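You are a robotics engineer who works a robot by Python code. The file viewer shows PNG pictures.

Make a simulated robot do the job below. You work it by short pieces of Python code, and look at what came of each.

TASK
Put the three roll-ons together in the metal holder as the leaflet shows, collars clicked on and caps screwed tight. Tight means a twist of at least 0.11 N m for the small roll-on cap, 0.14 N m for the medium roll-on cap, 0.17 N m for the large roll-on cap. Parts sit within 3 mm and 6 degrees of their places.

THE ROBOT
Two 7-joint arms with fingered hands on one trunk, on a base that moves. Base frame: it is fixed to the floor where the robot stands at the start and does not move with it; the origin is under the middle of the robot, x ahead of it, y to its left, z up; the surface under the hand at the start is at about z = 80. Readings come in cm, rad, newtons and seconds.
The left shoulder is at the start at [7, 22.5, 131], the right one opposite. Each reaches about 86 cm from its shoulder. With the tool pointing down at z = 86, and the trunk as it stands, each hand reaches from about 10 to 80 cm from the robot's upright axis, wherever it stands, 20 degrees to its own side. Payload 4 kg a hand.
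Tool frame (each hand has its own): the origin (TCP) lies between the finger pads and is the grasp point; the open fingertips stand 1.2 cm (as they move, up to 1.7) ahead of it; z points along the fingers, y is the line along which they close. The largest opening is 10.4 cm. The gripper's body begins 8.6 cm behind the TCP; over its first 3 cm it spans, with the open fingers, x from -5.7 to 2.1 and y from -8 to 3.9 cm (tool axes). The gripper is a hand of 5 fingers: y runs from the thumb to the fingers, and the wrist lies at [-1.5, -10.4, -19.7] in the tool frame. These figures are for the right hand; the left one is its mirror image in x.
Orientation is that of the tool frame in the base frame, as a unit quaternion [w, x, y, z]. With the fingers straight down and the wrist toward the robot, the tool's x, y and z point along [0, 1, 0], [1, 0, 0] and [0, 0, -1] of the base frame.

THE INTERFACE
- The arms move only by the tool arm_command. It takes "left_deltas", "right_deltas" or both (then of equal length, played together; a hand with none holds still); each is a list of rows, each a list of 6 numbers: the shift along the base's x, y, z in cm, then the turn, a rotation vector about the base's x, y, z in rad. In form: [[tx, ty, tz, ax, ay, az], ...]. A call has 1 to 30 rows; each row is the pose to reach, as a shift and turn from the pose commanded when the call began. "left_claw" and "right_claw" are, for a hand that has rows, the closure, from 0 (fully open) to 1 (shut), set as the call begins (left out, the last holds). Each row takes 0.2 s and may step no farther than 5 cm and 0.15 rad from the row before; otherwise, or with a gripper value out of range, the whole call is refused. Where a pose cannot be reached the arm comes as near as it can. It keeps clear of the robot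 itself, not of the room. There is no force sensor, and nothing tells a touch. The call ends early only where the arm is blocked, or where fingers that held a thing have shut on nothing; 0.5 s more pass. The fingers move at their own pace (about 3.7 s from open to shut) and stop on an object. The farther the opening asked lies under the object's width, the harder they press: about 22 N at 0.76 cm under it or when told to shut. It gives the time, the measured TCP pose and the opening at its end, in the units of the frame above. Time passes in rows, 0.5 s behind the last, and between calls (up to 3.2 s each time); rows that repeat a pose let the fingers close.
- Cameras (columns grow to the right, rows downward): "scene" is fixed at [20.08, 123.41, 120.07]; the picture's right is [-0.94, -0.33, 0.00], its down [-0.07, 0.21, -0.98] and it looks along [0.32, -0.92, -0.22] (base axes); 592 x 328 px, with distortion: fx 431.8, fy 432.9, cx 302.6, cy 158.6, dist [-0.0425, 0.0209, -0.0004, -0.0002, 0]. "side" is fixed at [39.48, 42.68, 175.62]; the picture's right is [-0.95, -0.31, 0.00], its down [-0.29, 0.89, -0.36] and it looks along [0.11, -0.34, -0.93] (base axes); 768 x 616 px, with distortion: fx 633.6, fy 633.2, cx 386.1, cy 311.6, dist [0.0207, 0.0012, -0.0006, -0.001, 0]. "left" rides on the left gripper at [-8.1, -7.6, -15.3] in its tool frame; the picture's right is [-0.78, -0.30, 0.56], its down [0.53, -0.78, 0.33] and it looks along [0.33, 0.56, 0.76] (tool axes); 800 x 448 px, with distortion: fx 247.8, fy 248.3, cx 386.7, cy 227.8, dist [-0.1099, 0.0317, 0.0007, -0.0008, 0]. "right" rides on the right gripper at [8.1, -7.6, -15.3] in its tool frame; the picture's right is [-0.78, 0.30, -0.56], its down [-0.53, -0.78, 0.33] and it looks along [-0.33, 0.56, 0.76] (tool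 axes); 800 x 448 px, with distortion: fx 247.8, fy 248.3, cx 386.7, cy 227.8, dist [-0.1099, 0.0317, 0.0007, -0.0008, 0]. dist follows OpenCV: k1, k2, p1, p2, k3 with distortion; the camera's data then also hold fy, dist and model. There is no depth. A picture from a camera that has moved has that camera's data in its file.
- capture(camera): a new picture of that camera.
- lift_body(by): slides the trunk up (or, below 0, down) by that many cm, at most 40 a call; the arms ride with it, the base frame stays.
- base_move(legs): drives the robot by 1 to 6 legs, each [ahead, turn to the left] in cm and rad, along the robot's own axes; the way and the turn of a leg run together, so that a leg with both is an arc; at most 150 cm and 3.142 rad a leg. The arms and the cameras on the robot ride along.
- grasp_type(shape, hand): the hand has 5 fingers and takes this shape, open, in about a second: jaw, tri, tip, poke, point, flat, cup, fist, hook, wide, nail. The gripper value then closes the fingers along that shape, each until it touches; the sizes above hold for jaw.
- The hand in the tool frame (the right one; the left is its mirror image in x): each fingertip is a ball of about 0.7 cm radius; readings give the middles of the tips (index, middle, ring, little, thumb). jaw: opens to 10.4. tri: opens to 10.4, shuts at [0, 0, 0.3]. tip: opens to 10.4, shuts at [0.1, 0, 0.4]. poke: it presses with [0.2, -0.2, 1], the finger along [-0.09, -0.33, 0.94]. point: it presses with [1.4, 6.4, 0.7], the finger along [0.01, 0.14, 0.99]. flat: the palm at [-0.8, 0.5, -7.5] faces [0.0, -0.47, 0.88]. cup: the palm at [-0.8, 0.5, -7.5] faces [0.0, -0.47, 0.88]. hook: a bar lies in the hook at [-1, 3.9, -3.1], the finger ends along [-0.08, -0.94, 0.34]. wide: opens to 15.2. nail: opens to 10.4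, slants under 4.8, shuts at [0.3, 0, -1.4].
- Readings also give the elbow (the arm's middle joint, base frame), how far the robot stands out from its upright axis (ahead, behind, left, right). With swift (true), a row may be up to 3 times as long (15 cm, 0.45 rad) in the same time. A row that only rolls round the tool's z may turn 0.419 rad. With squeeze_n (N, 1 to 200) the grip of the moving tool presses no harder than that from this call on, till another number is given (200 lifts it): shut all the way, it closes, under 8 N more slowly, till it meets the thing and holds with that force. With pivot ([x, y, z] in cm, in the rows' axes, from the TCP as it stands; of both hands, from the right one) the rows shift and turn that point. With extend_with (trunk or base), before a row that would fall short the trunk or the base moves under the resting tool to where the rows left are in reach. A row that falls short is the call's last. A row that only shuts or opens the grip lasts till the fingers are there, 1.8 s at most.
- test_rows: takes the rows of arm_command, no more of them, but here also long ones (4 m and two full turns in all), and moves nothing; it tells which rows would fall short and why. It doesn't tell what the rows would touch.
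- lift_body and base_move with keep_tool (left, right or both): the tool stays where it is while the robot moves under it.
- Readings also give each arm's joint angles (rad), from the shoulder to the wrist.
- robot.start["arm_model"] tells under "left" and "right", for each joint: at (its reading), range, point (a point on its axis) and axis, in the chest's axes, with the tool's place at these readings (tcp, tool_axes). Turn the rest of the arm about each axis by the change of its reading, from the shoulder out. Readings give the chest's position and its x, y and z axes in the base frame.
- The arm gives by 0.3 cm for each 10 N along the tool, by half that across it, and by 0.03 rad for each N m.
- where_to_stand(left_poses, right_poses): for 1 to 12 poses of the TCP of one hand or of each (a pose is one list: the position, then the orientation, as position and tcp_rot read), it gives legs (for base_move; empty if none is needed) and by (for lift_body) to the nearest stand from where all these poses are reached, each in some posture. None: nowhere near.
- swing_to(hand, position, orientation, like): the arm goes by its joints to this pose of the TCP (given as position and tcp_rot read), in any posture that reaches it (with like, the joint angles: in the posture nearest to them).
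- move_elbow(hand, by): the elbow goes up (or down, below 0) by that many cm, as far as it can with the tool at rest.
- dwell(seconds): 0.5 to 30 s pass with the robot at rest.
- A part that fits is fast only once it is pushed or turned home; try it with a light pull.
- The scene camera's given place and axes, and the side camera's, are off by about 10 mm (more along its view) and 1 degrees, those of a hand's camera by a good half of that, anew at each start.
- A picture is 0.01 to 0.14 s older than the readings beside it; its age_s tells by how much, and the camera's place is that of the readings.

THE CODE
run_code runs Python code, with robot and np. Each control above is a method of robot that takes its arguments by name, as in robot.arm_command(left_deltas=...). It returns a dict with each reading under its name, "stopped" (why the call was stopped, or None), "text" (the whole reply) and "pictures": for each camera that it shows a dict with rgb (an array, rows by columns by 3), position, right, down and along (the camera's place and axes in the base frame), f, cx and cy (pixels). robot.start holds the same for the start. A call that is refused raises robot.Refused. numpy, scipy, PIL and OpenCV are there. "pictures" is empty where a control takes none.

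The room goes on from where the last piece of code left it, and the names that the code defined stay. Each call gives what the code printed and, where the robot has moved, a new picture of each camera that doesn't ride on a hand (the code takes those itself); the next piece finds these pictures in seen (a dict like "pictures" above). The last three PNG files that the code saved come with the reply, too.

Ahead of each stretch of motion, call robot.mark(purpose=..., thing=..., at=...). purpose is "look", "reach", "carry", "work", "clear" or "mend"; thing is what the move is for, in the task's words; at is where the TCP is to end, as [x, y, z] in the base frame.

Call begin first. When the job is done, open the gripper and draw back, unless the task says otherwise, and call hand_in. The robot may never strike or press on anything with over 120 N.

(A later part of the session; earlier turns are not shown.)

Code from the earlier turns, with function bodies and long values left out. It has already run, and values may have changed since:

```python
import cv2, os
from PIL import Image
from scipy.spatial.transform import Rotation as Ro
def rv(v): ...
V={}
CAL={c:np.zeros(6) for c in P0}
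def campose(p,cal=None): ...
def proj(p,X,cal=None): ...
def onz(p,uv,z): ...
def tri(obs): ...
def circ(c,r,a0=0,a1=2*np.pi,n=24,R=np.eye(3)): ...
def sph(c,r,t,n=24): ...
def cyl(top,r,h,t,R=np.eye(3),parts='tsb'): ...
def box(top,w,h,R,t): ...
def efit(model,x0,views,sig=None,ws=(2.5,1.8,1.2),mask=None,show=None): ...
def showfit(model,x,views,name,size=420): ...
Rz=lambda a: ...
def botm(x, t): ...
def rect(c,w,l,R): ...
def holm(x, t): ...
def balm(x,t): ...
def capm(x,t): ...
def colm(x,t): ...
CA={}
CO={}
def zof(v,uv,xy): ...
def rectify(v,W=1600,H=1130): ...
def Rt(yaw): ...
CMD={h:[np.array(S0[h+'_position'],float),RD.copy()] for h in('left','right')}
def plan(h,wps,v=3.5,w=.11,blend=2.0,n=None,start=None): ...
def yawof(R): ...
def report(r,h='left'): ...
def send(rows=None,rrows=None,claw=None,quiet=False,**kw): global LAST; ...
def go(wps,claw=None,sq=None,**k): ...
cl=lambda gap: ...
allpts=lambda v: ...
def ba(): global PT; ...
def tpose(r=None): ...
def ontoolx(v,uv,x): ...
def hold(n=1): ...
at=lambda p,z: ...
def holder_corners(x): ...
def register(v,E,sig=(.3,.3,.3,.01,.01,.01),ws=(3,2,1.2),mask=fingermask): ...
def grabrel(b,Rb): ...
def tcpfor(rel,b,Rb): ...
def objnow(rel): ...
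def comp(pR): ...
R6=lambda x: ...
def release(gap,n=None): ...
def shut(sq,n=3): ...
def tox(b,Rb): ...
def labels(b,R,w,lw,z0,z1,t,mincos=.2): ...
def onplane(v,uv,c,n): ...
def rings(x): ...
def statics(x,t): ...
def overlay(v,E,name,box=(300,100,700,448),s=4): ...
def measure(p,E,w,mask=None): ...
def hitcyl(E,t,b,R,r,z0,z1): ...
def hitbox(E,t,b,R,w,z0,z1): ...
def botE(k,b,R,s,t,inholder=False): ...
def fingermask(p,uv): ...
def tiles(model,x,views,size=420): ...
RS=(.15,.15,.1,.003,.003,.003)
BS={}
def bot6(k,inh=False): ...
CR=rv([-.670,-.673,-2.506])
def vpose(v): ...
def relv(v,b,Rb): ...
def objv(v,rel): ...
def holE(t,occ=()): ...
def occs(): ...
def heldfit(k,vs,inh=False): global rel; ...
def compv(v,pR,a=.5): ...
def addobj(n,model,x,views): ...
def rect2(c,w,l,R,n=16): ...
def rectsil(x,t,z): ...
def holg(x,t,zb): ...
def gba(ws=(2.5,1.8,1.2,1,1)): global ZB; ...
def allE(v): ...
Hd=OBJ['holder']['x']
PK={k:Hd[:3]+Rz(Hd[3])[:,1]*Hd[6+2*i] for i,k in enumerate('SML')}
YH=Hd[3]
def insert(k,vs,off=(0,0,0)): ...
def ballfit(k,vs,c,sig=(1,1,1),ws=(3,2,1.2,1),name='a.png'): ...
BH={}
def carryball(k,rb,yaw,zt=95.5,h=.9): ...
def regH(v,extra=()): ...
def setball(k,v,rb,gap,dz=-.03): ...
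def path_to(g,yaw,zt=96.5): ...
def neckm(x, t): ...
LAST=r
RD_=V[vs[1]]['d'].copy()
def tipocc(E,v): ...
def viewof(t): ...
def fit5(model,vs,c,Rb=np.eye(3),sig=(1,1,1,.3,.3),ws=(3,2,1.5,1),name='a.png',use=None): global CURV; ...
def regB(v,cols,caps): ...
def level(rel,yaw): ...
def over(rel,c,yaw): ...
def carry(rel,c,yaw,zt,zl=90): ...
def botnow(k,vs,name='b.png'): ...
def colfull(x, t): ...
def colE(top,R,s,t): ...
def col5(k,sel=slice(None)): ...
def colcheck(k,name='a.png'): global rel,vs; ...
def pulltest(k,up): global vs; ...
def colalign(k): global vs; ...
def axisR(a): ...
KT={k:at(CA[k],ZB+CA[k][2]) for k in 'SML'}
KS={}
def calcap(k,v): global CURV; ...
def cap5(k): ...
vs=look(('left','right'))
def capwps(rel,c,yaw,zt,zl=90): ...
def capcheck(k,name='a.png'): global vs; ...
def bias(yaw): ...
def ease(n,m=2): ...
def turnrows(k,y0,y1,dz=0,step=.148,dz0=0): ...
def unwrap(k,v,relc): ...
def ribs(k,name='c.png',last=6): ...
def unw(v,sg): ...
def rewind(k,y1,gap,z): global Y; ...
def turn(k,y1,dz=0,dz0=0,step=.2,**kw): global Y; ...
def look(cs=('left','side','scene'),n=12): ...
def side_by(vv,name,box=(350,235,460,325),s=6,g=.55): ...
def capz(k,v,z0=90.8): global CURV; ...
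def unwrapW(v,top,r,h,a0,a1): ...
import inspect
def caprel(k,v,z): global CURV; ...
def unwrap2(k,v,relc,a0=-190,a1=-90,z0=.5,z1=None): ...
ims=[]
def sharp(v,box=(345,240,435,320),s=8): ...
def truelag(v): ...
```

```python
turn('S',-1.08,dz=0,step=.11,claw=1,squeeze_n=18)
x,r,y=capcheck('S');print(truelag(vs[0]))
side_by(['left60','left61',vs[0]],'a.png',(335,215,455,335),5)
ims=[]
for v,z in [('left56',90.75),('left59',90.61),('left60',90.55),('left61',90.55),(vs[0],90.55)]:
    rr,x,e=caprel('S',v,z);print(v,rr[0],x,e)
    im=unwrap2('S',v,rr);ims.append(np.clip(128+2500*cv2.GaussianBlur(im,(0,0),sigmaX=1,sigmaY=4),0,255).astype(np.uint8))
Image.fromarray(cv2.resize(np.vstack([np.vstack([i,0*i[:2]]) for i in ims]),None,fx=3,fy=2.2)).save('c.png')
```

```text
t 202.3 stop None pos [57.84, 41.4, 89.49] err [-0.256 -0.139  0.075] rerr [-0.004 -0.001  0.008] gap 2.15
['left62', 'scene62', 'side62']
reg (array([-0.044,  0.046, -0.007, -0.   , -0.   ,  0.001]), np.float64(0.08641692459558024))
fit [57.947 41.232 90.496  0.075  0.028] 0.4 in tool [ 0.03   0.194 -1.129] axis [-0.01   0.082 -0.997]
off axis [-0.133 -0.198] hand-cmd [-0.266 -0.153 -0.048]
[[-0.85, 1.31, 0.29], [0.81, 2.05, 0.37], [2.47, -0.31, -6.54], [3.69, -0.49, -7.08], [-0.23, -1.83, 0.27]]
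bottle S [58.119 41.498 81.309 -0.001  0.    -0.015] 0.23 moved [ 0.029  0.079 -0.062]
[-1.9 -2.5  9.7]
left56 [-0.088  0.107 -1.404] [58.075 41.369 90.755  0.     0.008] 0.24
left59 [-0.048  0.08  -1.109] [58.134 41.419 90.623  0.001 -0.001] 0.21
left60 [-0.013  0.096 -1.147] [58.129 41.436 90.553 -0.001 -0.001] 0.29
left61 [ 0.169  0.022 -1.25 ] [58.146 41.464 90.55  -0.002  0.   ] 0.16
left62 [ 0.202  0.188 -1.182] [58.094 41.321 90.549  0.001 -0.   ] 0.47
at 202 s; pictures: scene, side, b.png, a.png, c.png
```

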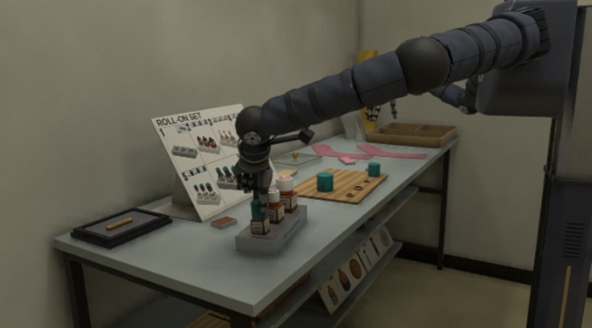

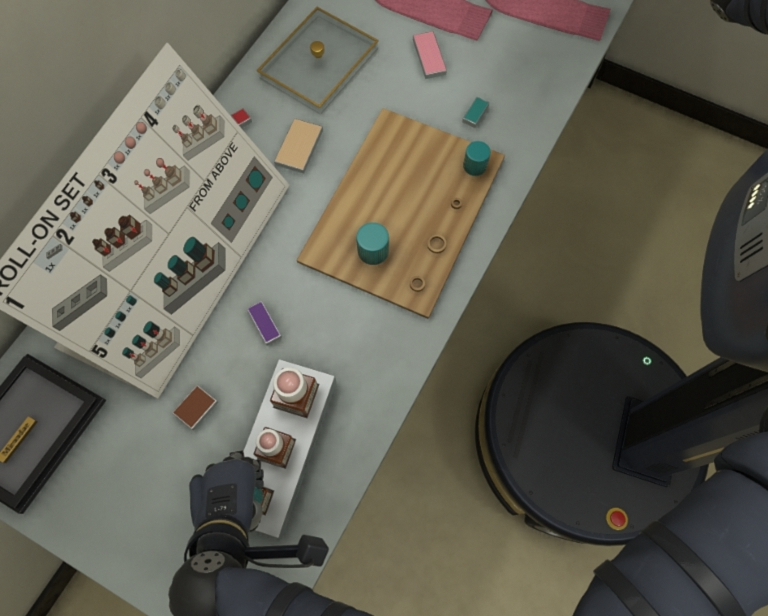

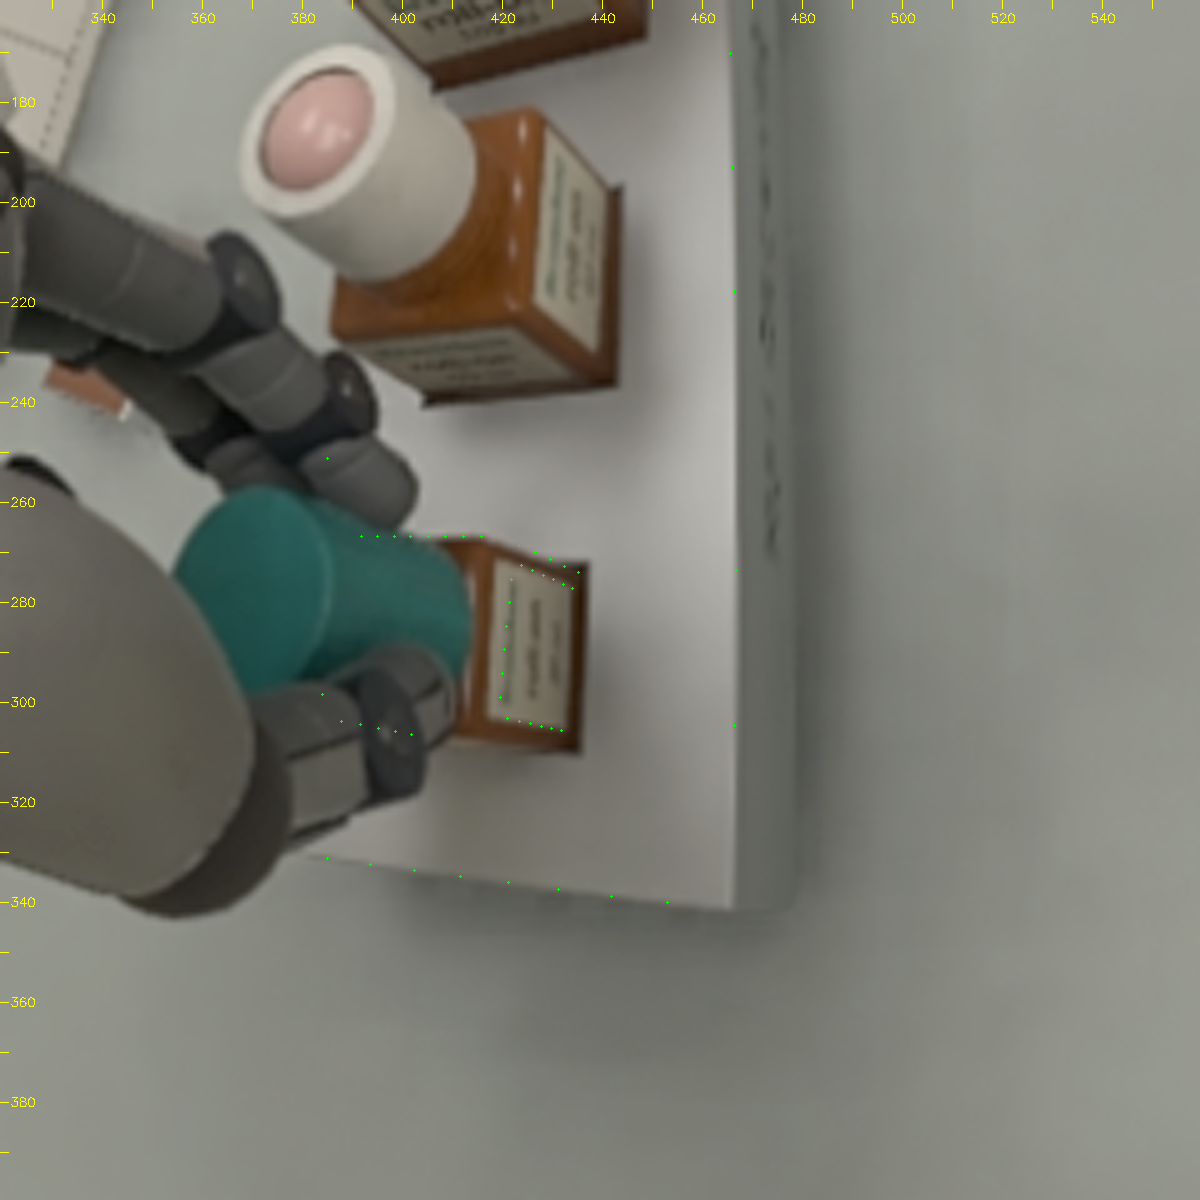

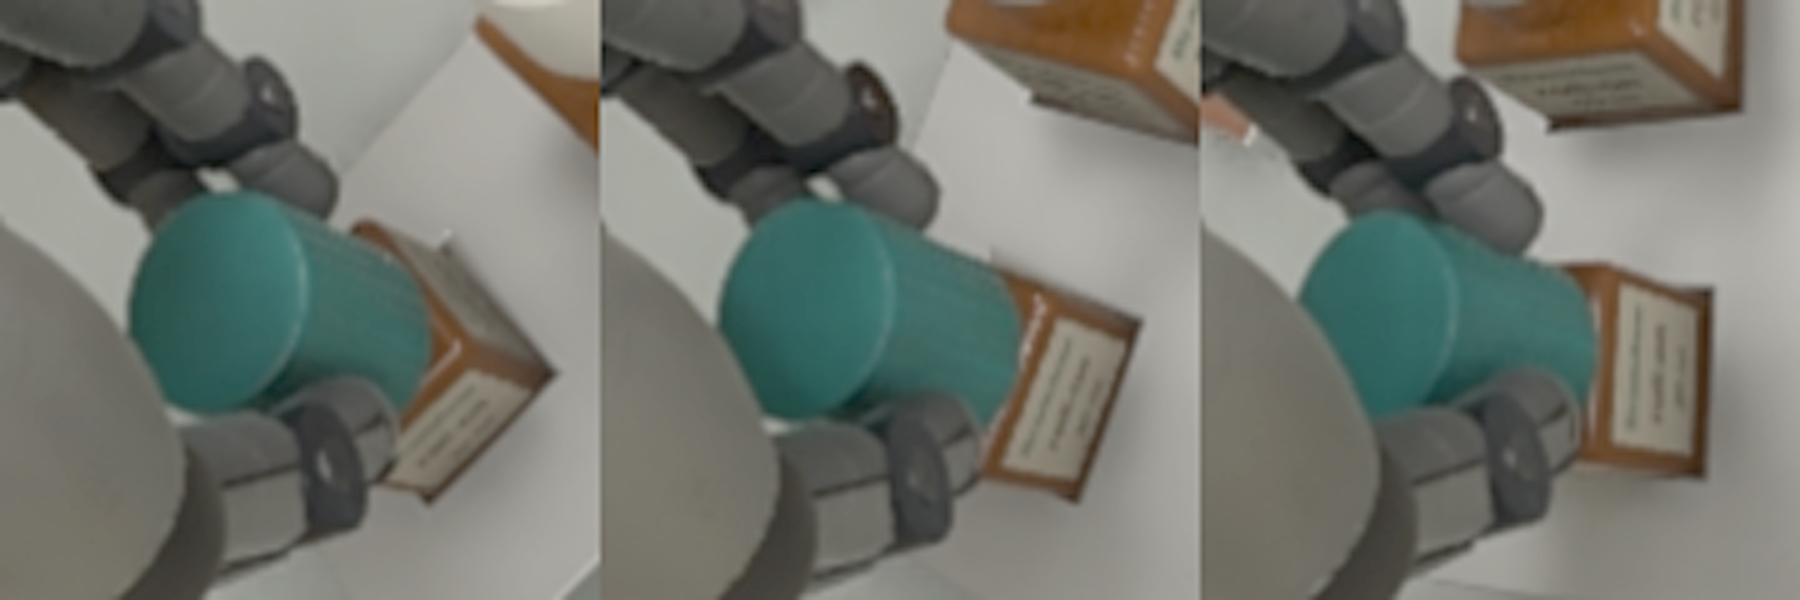

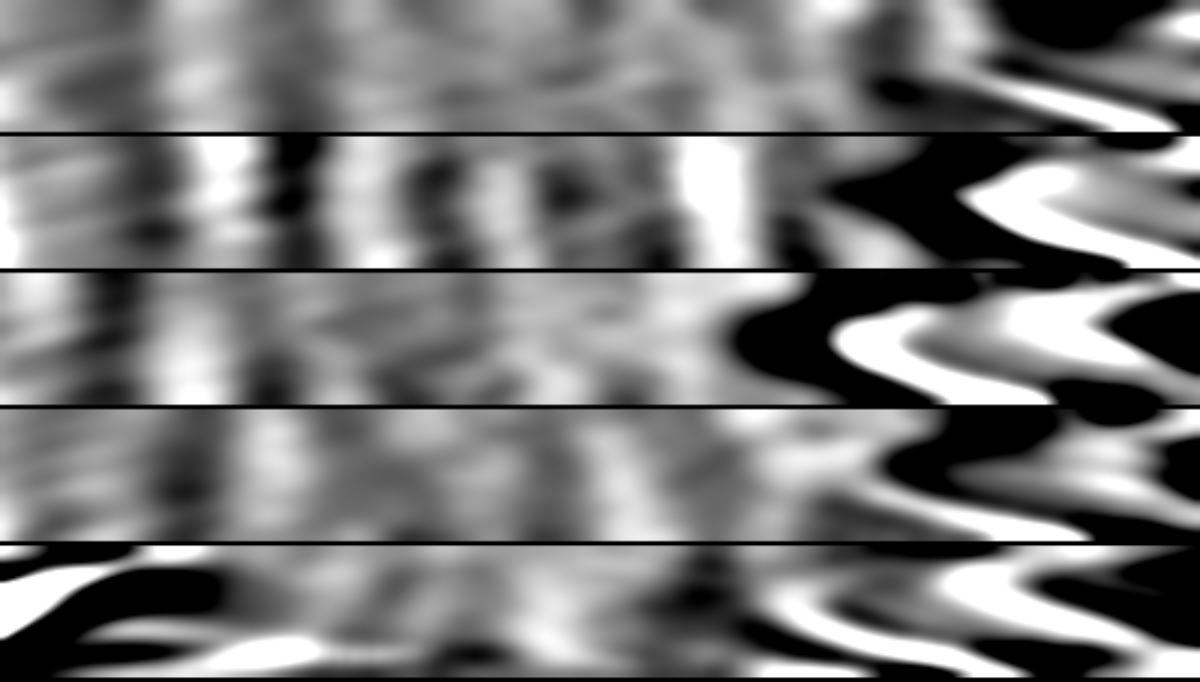

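```python
print(BS,BH,Hd, YH)
def botfull(k,vv,y0=None,ws=(3.5,2.5,1.5,1.2,1),sig=[1,1,.3,.1,.1,.3]):
    y,e=efit(lambda x,t:bot6(k,True)(x,t)[:-24],BH[k] if y0 is None else y0,vv,sig=sig,ws=ws,mask=fingermask);print('bottle',k,y,e,'yaw deg',np.degrees(y[5]-YH).round(1));return y
y0=np.array(BH['S']);y0[5]=-.05
for vv in (['left61'],['left61','scene61'],['left62'],['left62','scene62'],['left62','scene62','side62']): y=botfull('S',vv,y0)
showfit(lambda x,t:bot6('S',True)(x,t)[:-24],y,vs,'a.png',600)
side_by(['scene59','scene61','scene62'],'c.png',(230,185,300,255),8)
```

```text
{'L': array([5.052, 6.443, 8.563, 1.38 , 4.384, 3.276, 5.993]), 'S': array([3.133, 5.453, 7.564, 0.615, 2.492, 2.28 , 4.986]), 'M': array([4.064, 5.97 , 8.147, 0.969, 3.354, 2.832, 5.585])} {'S': array([58.09 , 41.419, 81.309, -0.001,  0.   ,  0.048]), 'M': array([58.229, 34.275, 81.436, -0.006, -0.003,  0.017]), 'L': array([58.392, 26.029, 81.324, -0.004,  0.004,  0.032])} [58.265 33.475 83.539  0.019  8.923 23.908  7.984  3.52   0.814  4.39  -7.408  5.418] 0.01926121500184194
bottle S [57.624 41.366 81.446 -0.014  0.074 -0.041] 0.13 yaw deg -3.4
bottle S [57.904 41.422 81.353 -0.     0.035 -0.05 ] 0.17 yaw deg -4.0
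bottle S [57.954 41.361 81.638 -0.046  0.043 -0.007] 0.13 yaw deg -1.5
bottle S [58.01  41.355 81.509 -0.041  0.049 -0.01 ] 0.26 yaw deg -1.7
bottle S [58.213 41.373 81.403 -0.023 -0.015 -0.041] 0.25 yaw deg -3.4
at 202 s; pictures: a.png, c.png
```

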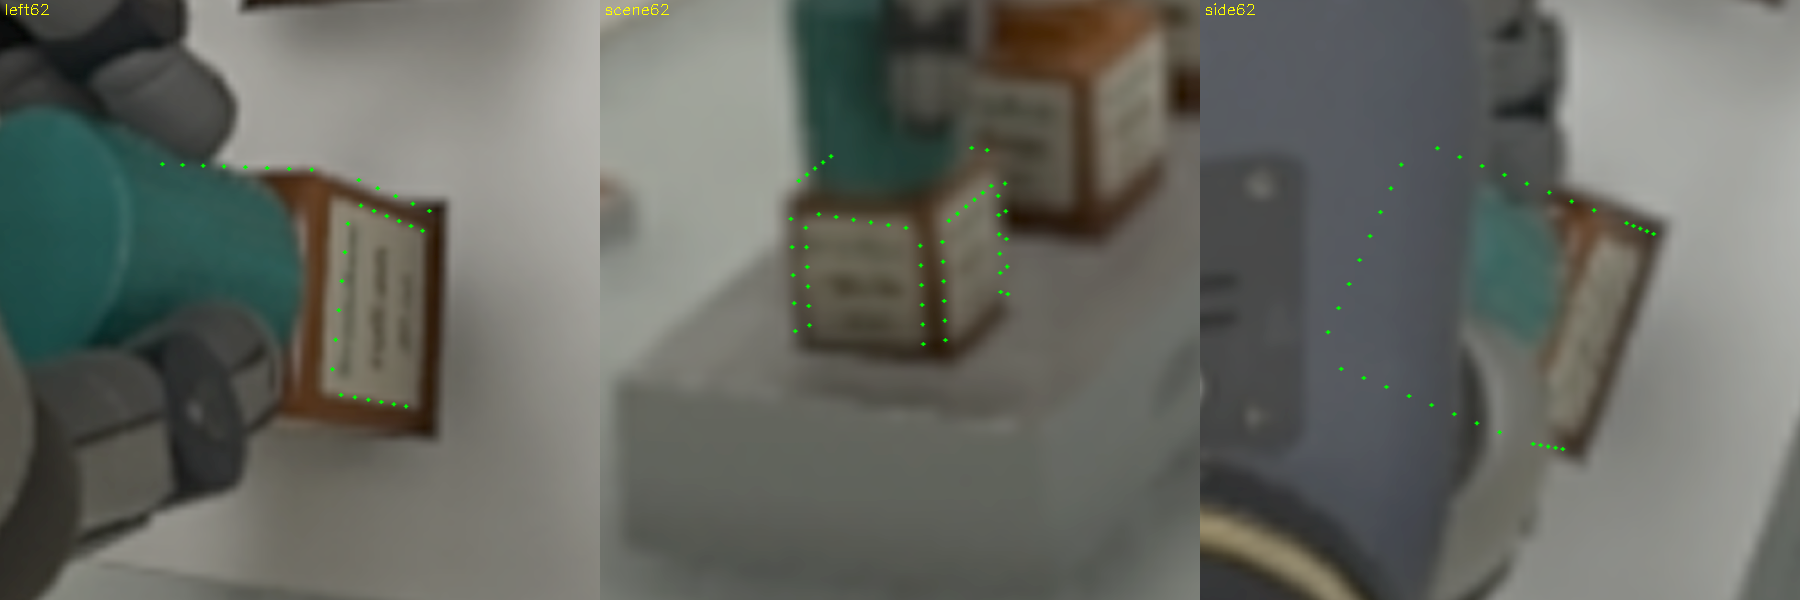

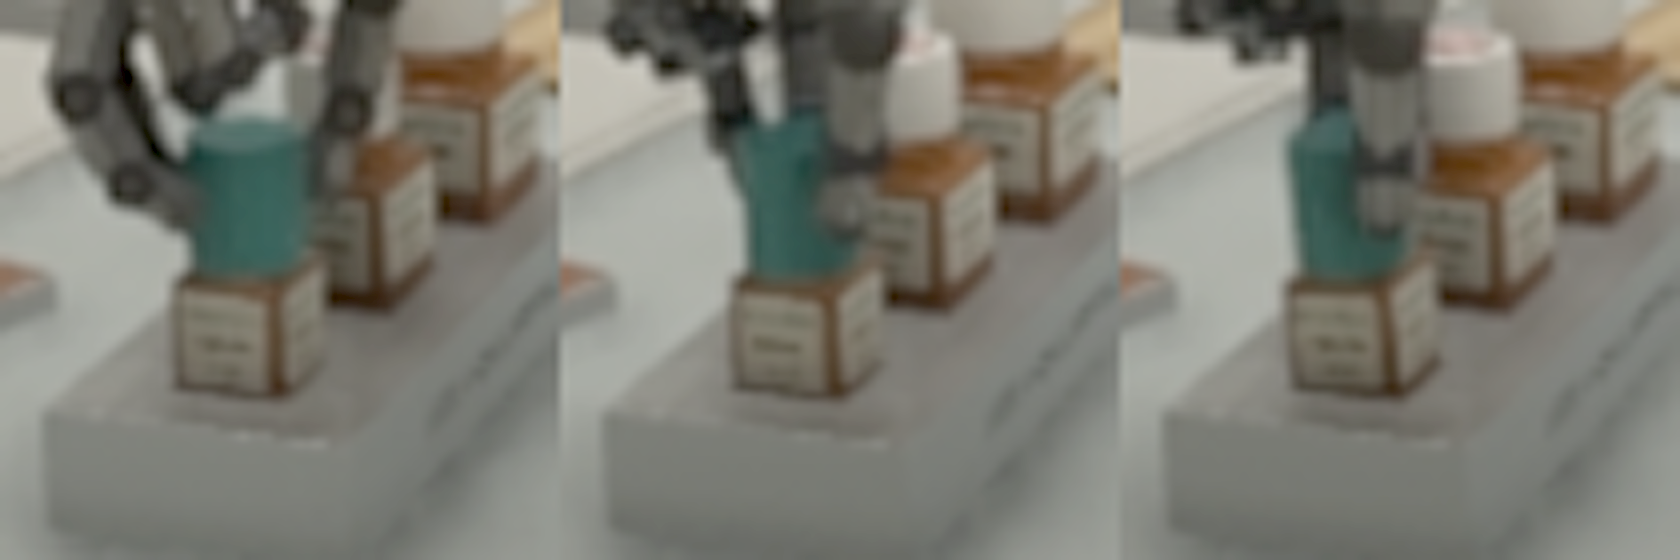

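```python
robot.mark(purpose='clear',thing='small roll-on cap',at=CMD['left'][0].tolist())
release(4.3)
x,r,y=capcheck('S');print(truelag(vs[0]),truelag('left62'))
for vv in (vs[:1],vs[:2],vs): y=botfull('S',vv,y0,sig=[1,1,.1,.02,.02,.3])
showfit(lambda x,t:bot6('S',True)(x,t)[:-24],y,vs,'b.png',600)
side_by(['scene59','scene62',vs[1]],'c.png',(230,185,300,255),8)
```

```text
t 203.8 stop None pos [58.11, 41.46, 89.43] err [ 0.014 -0.079  0.015] rerr [-0.002 -0.001  0.002] gap 4.35
['left63', 'scene63', 'side63']
reg (array([ 0.005, -0.011,  0.145,  0.   ,  0.001,  0.004]), np.float64(0.10558758440233443))
fit [58.006 41.474 90.597  0.008  0.006] 0.17 in tool [-0.064 -0.044 -1.307] axis [ 0.003  0.011 -1.   ]
off axis [-0.074  0.044] hand-cmd [-0.009 -0.073 -0.125]
[[-0.89, 2.88, 0.41], [0.91, 2.85, 0.42], [2.5, -0.6, -5.65], [3.65, -0.85, -6.36], [-0.02, -2.99, 0.33]]
bottle S [58.046 41.433 81.309 -0.001  0.    -0.011] 0.21 moved [-0.044  0.014 -0.058]
[ 0.3 -1.8  2. ] [-1.9 -2.5  9.7]
bottle S [58.027 41.365 81.316 -0.014  0.003 -0.025] 0.14 yaw deg -2.5
bottle S [58.033 41.401 81.388 -0.014 -0.002 -0.004] 0.16 yaw deg -1.3
bottle S [57.994 41.417 81.347 -0.     0.008 -0.024] 0.26 yaw deg -2.5
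at 204 s; pictures: scene, side, a.png, b.png, c.png
```

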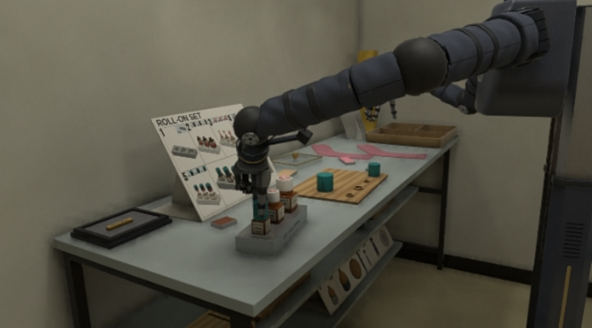

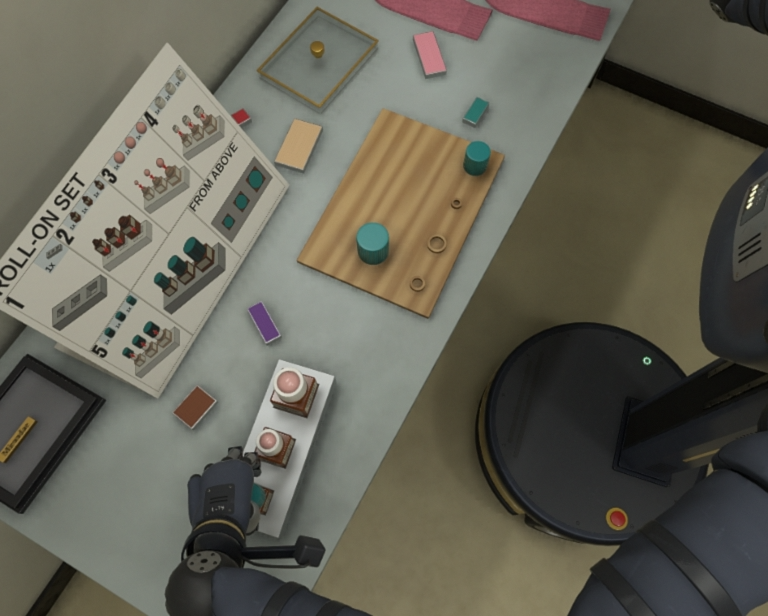

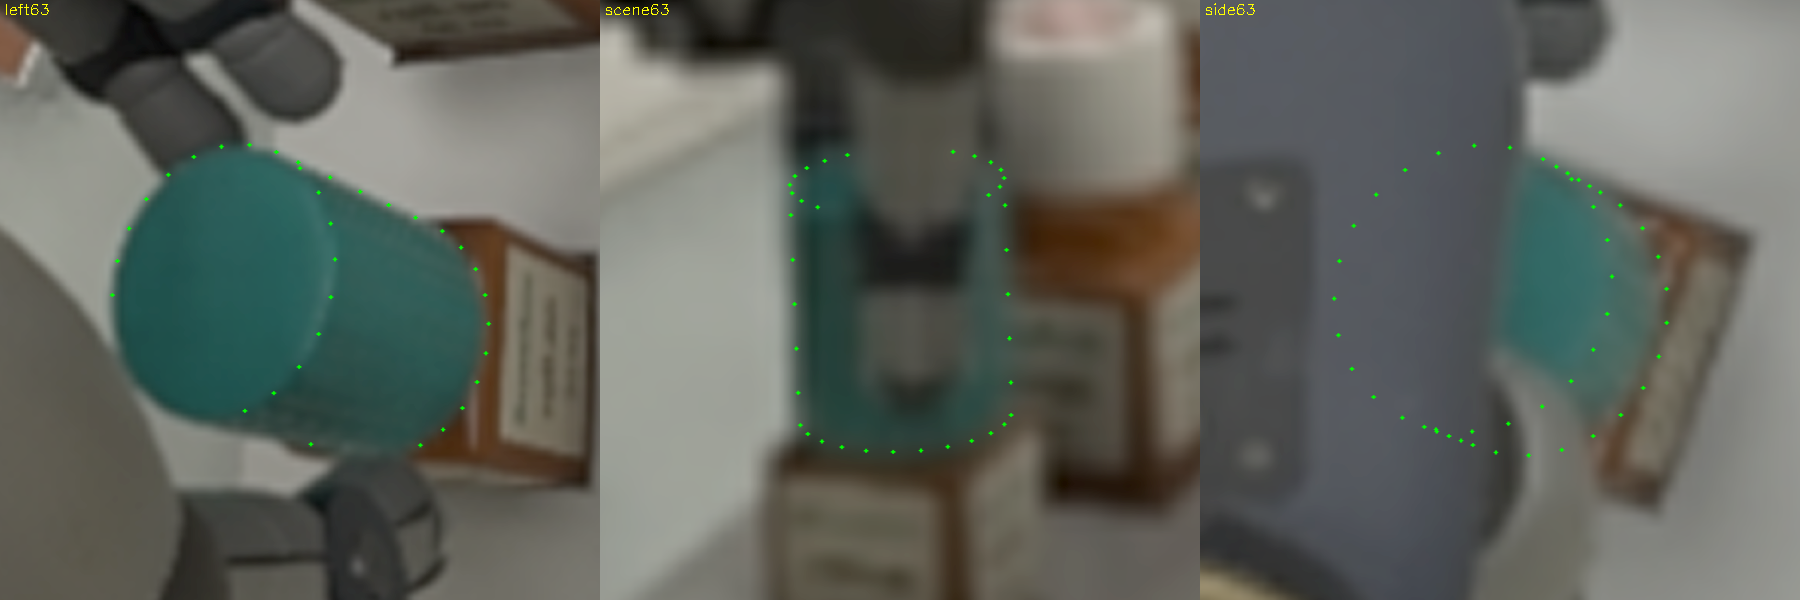

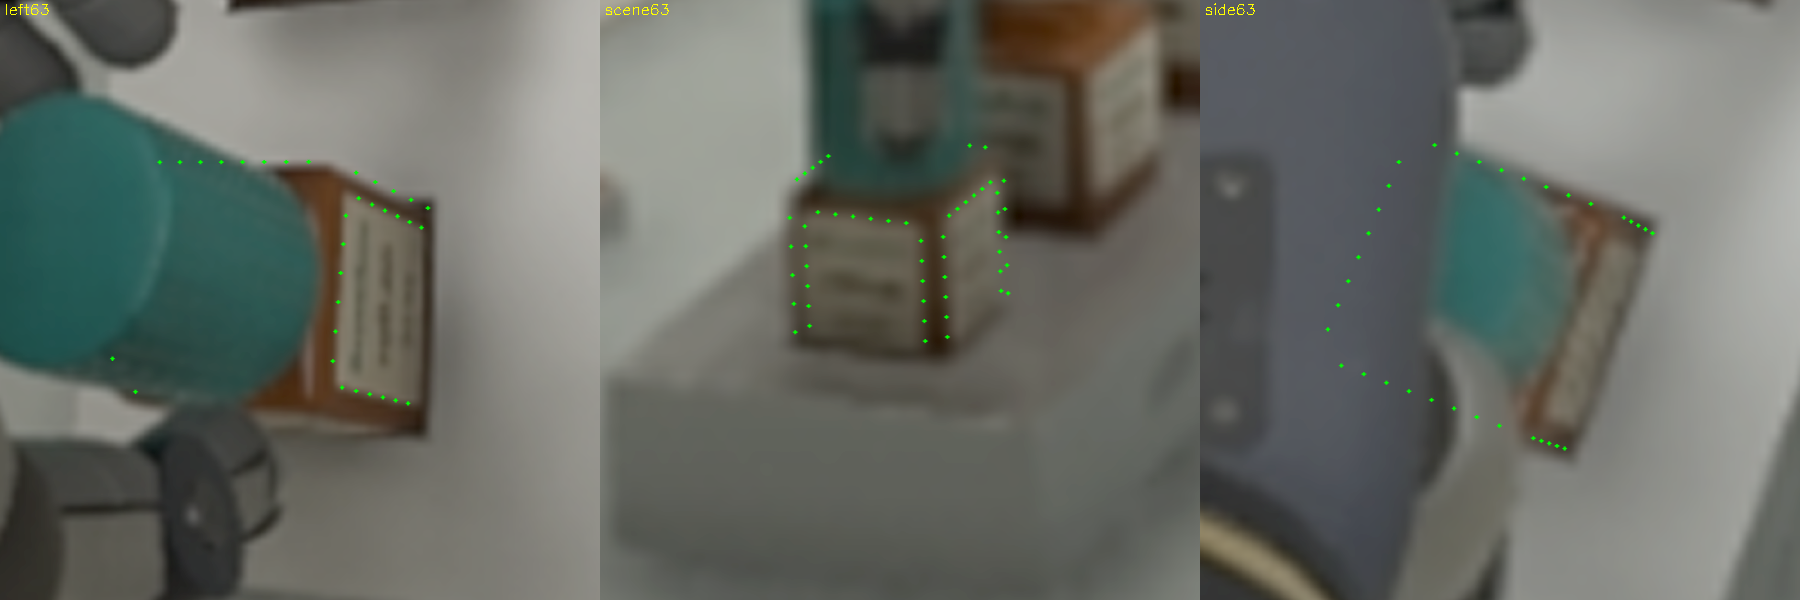

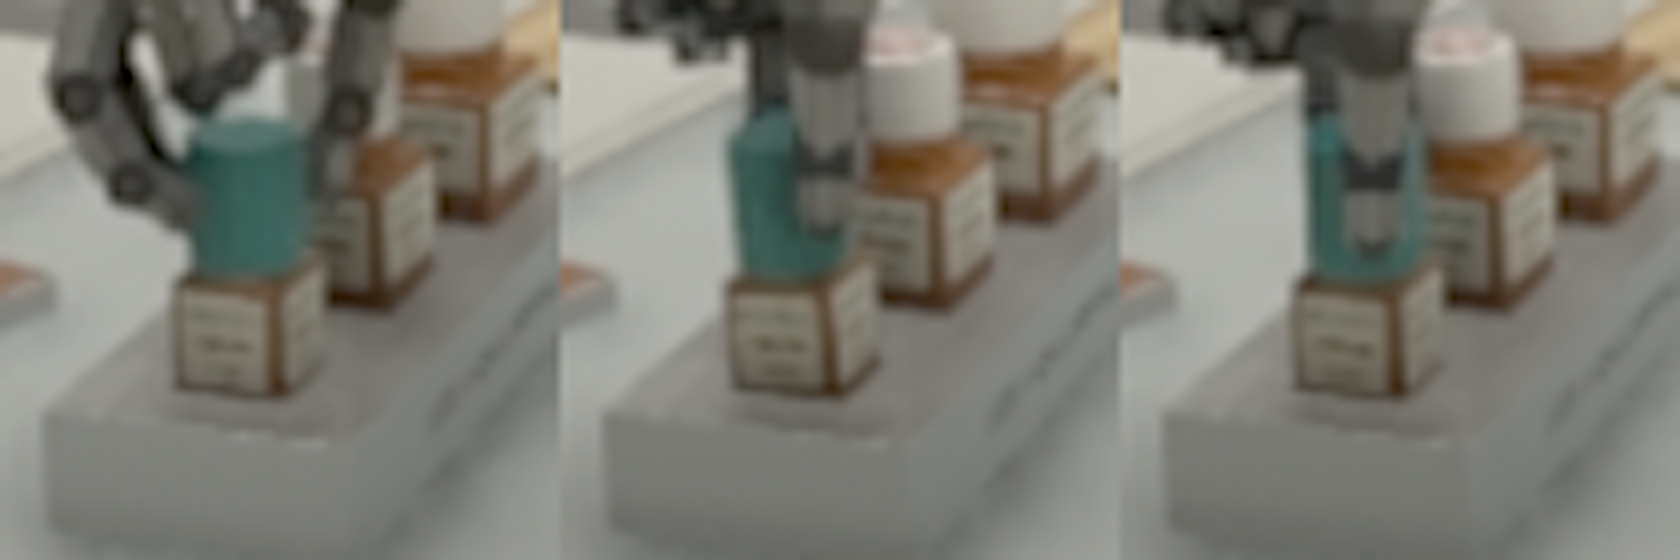

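```python
print([j['range'] for j in robot.start['arm_model']['left']['joints']] if 'joints' in robot.start['arm_model']['left'] else robot.start['arm_model']['left'])
def testseq(poses):
    p0,R0=CMD['left'];y0=yawof(R0);rows=[[*(np.array(p)-p0),0,0,y-y0] for p,y in poses]
    try: return robot.test_rows(left_deltas=rows)['text']
    except robot.Refused as e: return 'REF '+str(e)
for k,z in(('M',91),('L',92.2)):
    c=at(PK[k],z)
    print(k,testseq([(c,y) for y in(-1,0,1,2,2.2,2.3,2.4,2.5,2.6,2.7,2.8,2.9)])[:600])
    print(k,testseq([(c,y) for y in(-1,-1.6,-1.8,-2,-2.1,-2.2,-2.3,-2.4,-2.5,-2.6,-2.7,-2.8,-2.9)])[:600])
print(KT,KS,CA)
```

```text
{'at': [0.54699, 0.57631, -0.19094, 2.17049, 0.56985, -1.88216, 0.47944], 'range': [[-1.15192, 2.96706], [-0.40143, 2.56563], [-2.56563, 2.56563], [0.03491, 2.51327], [-2.86234, 2.86234], [-2.00713, 2.00713], [-3.00197, 3.00197]], 'point': [[6.98, 15.49, 0.01], [6.98, 22.49, 0.01], [11.3, 27.89, -7.08], [23.16, 40.15, -22.78], [29.75, 36.52, -16.01], [40.09, 27.27, -0.14], [43.4, 27.27, -4.54]], 'axis': [[0.0, -1.0, -0.0001], [0.854, 0.0, 0.5202], [-0.4362, -0.5449, 0.7161], [0.1162, -0.8232, -0.5557], [-0.4904, 0.439, -0.7528], [-0.3682, -0.8874, -0.2775], [-0.6017, -0.0002, 0.7987]], 'slides': [False, False, False, False, False, False, False], 'tcp': [50.53, 25.77, -19.87], 'tool_axes': [[-0.0003, 1.0, 0.0], [1.0, 0.0003, -0.0002], [-0.0002, 0.0, -1.0]]}
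M every row is in reach
left fingertips at the last pose, as now bent (base frame): [[55.6, 35.8, 90.6], [55.2, 34.1, 90.6], [58.2, 31.7, 96.7], [58.1, 30.5, 97.3], [61.1, 33.5, 90.7]]
M left hand would fall short: row 10, 11, 12, 13 (row 10: joint 4 at its end (1 is at the shoulder); short by 0.2 cm and 0.105 rad; the last pose is in reach with the trunk moved by -5.0 cm; with extend_with the robot looks for a place from which the rows are in reach)
left fingertips at the last pose, as now bent (base frame): [[55.2, 34.4, 90.6], [55.6, 32.7, 90.6], [59.4, 32.0, 96.7], [59.9, 30.9, 97.3], [61.1, 35.0, 90.7]]
L left hand would fall short: row 12 (row 12: joint 3, 7 at its end (1 is at the shoulder); short by 0.2 cm and 0.122 rad; another posture of the arm reaches the last pose; with extend_with the robot looks for a place from which the rows are in reach)
left fingertips at the last pose, as now bent (base frame): [[55.8, 27.6, 91.8], [55.3, 25.9, 91.8], [58.4, 23.5, 97.9], [58.3, 22.3, 98.5], [61.3, 25.3, 91.9]]
L every row is in reach
left fingertips at the last pose, as now bent (base frame): [[55.3, 26.2, 91.8], [55.8, 24.5, 91.8], [59.6, 23.8, 97.9], [60.0, 22.6, 98.5], [61.3, 26.8, 91.9]]
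{'S': array([ 51.485, -23.586,  84.636]), 'M': array([ 44.072, -22.732,  85.334]), 'L': array([55.704, -1.388, 86.088])} {'S': array([1.595, 3.669])} {'S': array([ 51.485, -23.586,   3.684,   1.596]), 'M': array([ 44.072, -22.732,   4.382,   2.041]), 'L': array([55.704, -1.388,  5.137,  2.555])}
at 204 s; pictures: scene, side
```

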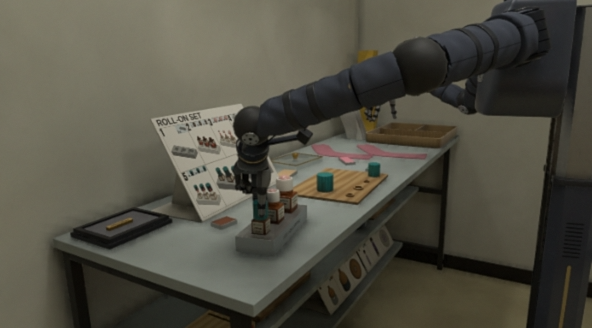

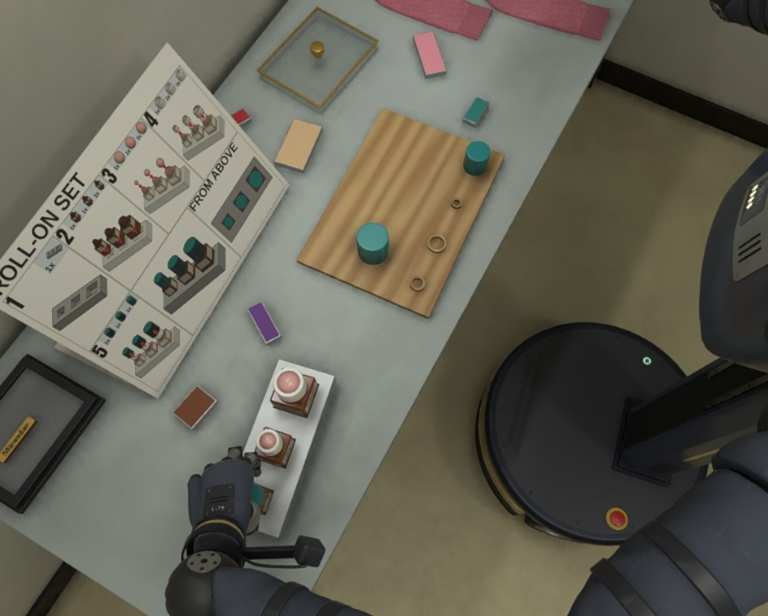

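```python
print(CO, [ (n,globals()[n]) for n in ['CS','CT_','COLZ'] if n in globals()])
def prof(i,s=50):
    p,R=vpose('left%d'%i);yy,zz=np.meshgrid(np.arange(8,-6,-1/s),np.arange(-8,3,1/s));Q=np.stack([0*yy,yy,zz],-1);uv=proj(V['scene%d'%i],p+Q@R.T).astype(np.float32)
    im=cv2.remap(V['scene%d'%i]['rgb'],uv[...,0],uv[...,1],cv2.INTER_CUBIC);im=(255*(im/255.)**.55).astype(np.uint8)
    for a in range(0,14): cv2.line(im,(a*s,0),(a*s,im.shape[0]),(255,255,0),1);cv2.putText(im,str(8-a),(a*s+2,12),0,.4,(255,0,0),1)
    for a in range(0,11): cv2.line(im,(0,a*s),(im.shape[1],a*s),(255,255,0),1);cv2.putText(im,str(a-8),(2,a*s-2),0,.4,(255,0,0),1)
    print(i,V['left%d'%i]['r']['left_finger_gap'],V['left%d'%i]['r']['left_fingertips'],yawof(R));return im
Image.fromarray(np.hstack([prof(i) for i in(59,29,8)])).save('a.png')
sv=V['side63'];sc=V['scene63']
print(onz(sv,(288,186),80),onz(sv,(158,400),80),onz(sc,(203,222),80))
```

```text
{'S': array([ 48.873, -12.73 ,   1.843,   1.079,   0.717]), 'M': array([ 52.47 , -15.16 ,   2.3  ,   1.531,   1.128]), 'L': array([ 58.551, -20.094,   2.801,   2.027,   1.581])} []
59 2.39 [[-0.86, 1.76, 0.41], [0.94, 1.94, 0.4], [2.47, -0.31, -6.54], [3.69, -0.49, -7.08], [-0.08, -2.24, 0.3]] 0.6055710132028123
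29 3.27 [[-0.87, 2.25, 0.32], [0.88, 2.45, 0.4], [2.6, -0.46, -6.53], [3.69, -0.62, -7.03], [0.03, -2.68, 0.32]] 0.0045104187030817824
8 4.04 [[-0.9, 2.8, 0.38], [0.78, 2.8, 0.47], [2.54, -0.32, -6.48], [3.71, -0.57, -7.1], [-0.12, -3.19, 0.27]] 0.03095384875297485
[73.937 -9.018 80.   ] [78.909 32.684 80.   ] [78.703 32.474 80.   ]
at 204 s; pictures: none, as the robot has not moved
```

View a.png

```text
The path a.png is not an absolute path, it should start with `/`. Maybe you meant /a.png?
```

```python
Image.fromarray(np.hstack([prof(i) for i in(59,29,8)])).save('d.png')
print(tri([('side63',(168,44)),('scene63',(243,103))]),tri([('side63',(-12,315)),('scene63',(152,118))]))
```

```text
59 2.39 [[-0.86, 1.76, 0.41], [0.94, 1.94, 0.4], [2.47, -0.31, -6.54], [3.69, -0.49, -7.08], [-0.08, -2.24, 0.3]] 0.6055710132028123
29 3.27 [[-0.87, 2.25, 0.32], [0.88, 2.45, 0.4], [2.6, -0.46, -6.53], [3.69, -0.62, -7.03], [0.03, -2.68, 0.32]] 0.0045104187030817824
8 4.04 [[-0.9, 2.8, 0.38], [0.78, 2.8, 0.47], [2.54, -0.32, -6.48], [3.71, -0.57, -7.1], [-0.12, -3.19, 0.27]] 0.03095384875297485
[ 87.924 -10.662 106.536] [ 91.261  32.615 106.504]
at 204 s; pictures: none, as the robot has not moved
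```

```python
Image.fromarray(np.hstack([prof(i,40) for i in(59,29,8)])).save('a.png')
```

```text
59 2.39 [[-0.86, 1.76, 0.41], [0.94, 1.94, 0.4], [2.47, -0.31, -6.54], [3.69, -0.49, -7.08], [-0.08, -2.24, 0.3]] 0.6055710132028123
29 3.27 [[-0.87, 2.25, 0.32], [0.88, 2.45, 0.4], [2.6, -0.46, -6.53], [3.69, -0.62, -7.03], [0.03, -2.68, 0.32]] 0.0045104187030817824
8 4.04 [[-0.9, 2.8, 0.38], [0.78, 2.8, 0.47], [2.54, -0.32, -6.48], [3.71, -0.57, -7.1], [-0.12, -3.19, 0.27]] 0.03095384875297485
at 204 s; pictures: a.png
```

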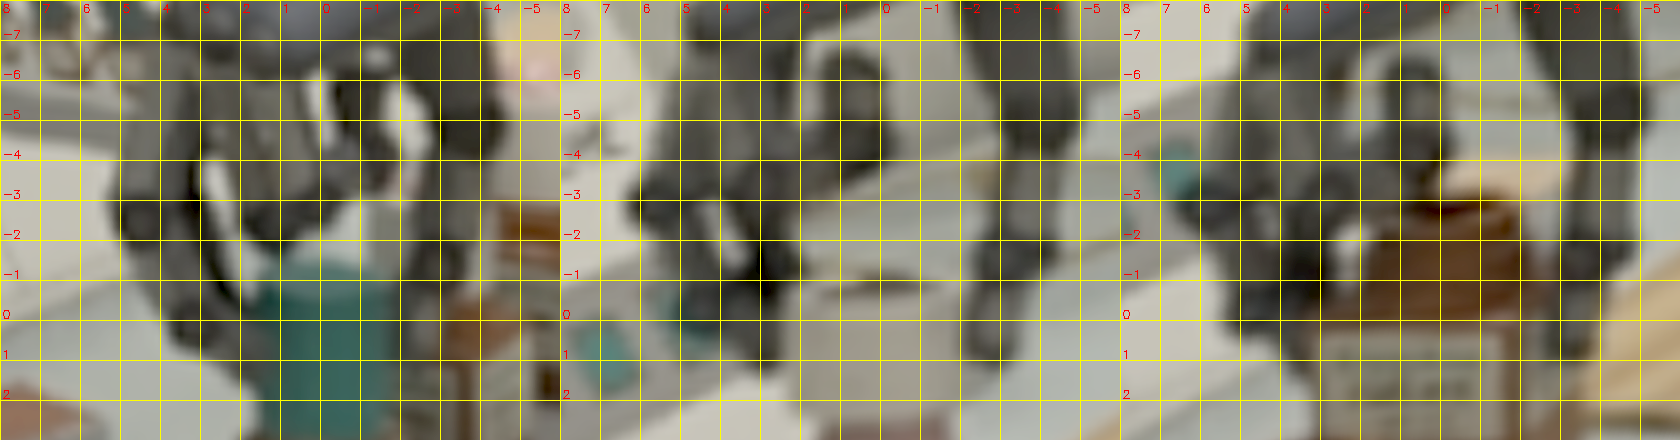

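```python
k='M';yc=-.42;g=KT[k]+Rt(yc)@[0,.05,.9]
robot.mark(purpose='reach',thing='medium roll-on cap',at=g.tolist())
go(path_to(g,yc,97),v=3.8,claw=cl(5.7))
vs=look(('left','right','side','scene'));V[vs[1]]['d']=RD_;print(regB(vs[0],'','L'));calcap(k,vs[0])
x,r=fit5(cap5(k),vs,KT[k],use=vs[:1]);print(LAST['left_fingertips'])
```

```text
t 209.8 stop None pos [44.2, -22.91, 84.38] err [ 0.082 -0.158 -0.054] rerr [ 0.004  0.001 -0.   ] gap 5.54
['left64', 'right64', 'side64', 'scene64']
(array([-0.149, -0.091, -0.018,  0.001, -0.002, -0.   ]), np.float64(0.08931955943413883))
calcap [ 44.146 -22.72    2.032   4.484] 0.18 [ 0.109  0.071 -0.957]
fit [ 44.122 -22.745  85.377   0.014   0.013] 0.23 in tool [ 0.077  0.059 -1.   ] axis [-0.001  0.017 -1.   ]
[[-0.91, 3.51, 0.39], [0.94, 3.65, 0.42], [2.49, -0.68, -5.66], [3.74, -0.75, -6.18], [0.01, -3.76, 0.29]]
at 210 s; pictures: scene, side
```

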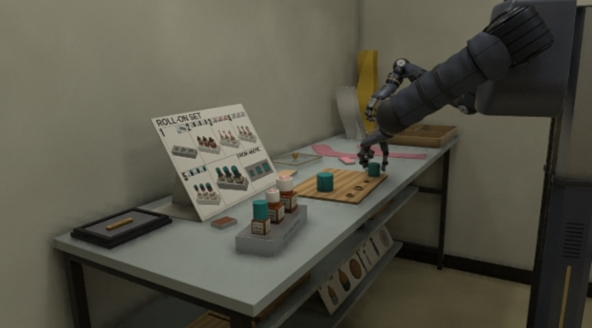

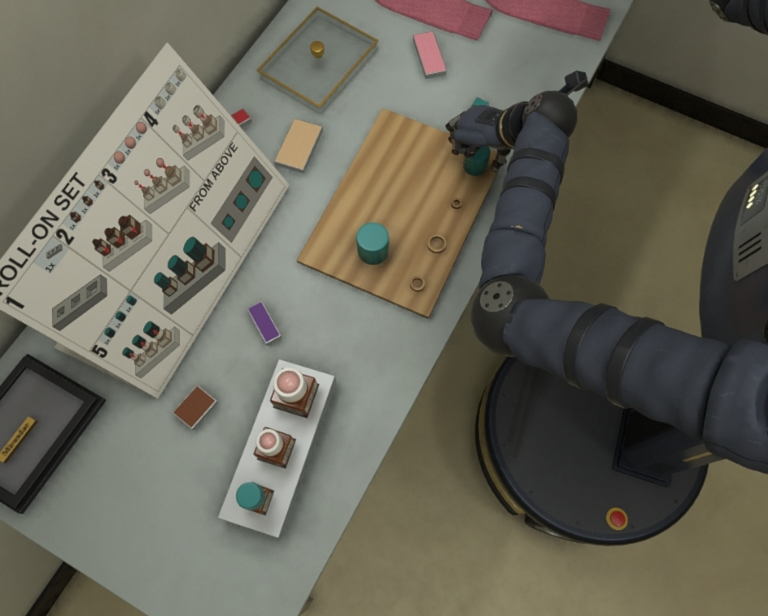

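```python
y=botfull('S',['side64','scene64'],y0,sig=[1,1,.1,.005,.005,.3]);print(capz('S','scene64',90.55))
showfit(lambda x,t:bot6('S',True)(x,t)[:-24],y,['side64','scene64'],'b.png',600)
shut(12,1)
vs=look(('left','right','side'));V[vs[1]]['d']=RD_;print(regB(vs[0],'','L'))
x,r=fit5(cap5(k),vs,KT[k],use=vs[:1]);print(caprel.__name__)
```

```text
bottle S [58.126 41.292 81.301 -0.004  0.001  0.002] 0.17 yaw deg -1.0
(array([58.109, 90.484]), 0.15)
t 211.5 stop None pos [44.21, -22.9, 84.43] err [ 0.092 -0.148 -0.004] rerr [ 0.003  0.002 -0.   ] gap 3.41
[[-0.84, 2.35, 0.44], [0.8, 2.39, 0.41], [2.39, -0.69, -6.03], [3.52, -0.79, -6.57], [-0.06, -2.68, 0.24]]
t 212.2 stop None pos [44.2, -22.9, 84.43] err [ 0.082 -0.148 -0.004] rerr [ 0.003  0.002 -0.   ] gap 3.31
[[-0.86, 2.14, 0.38], [0.8, 2.39, 0.41], [2.46, -0.55, -6.38], [3.72, -0.66, -6.99], [-0.01, -2.75, 0.39]]
['left65', 'right65', 'side65']
(array([-0.14 , -0.088, -0.018,  0.001, -0.002, -0.   ]), np.float64(0.10956145113981167))
fit [ 44.165 -22.738  85.289   0.012   0.008] 0.26 in tool [ 0.1    0.114 -0.861] axis [-0.001  0.012 -1.   ]
caprel
at 212 s; pictures: scene, side, b.png, a.png
```

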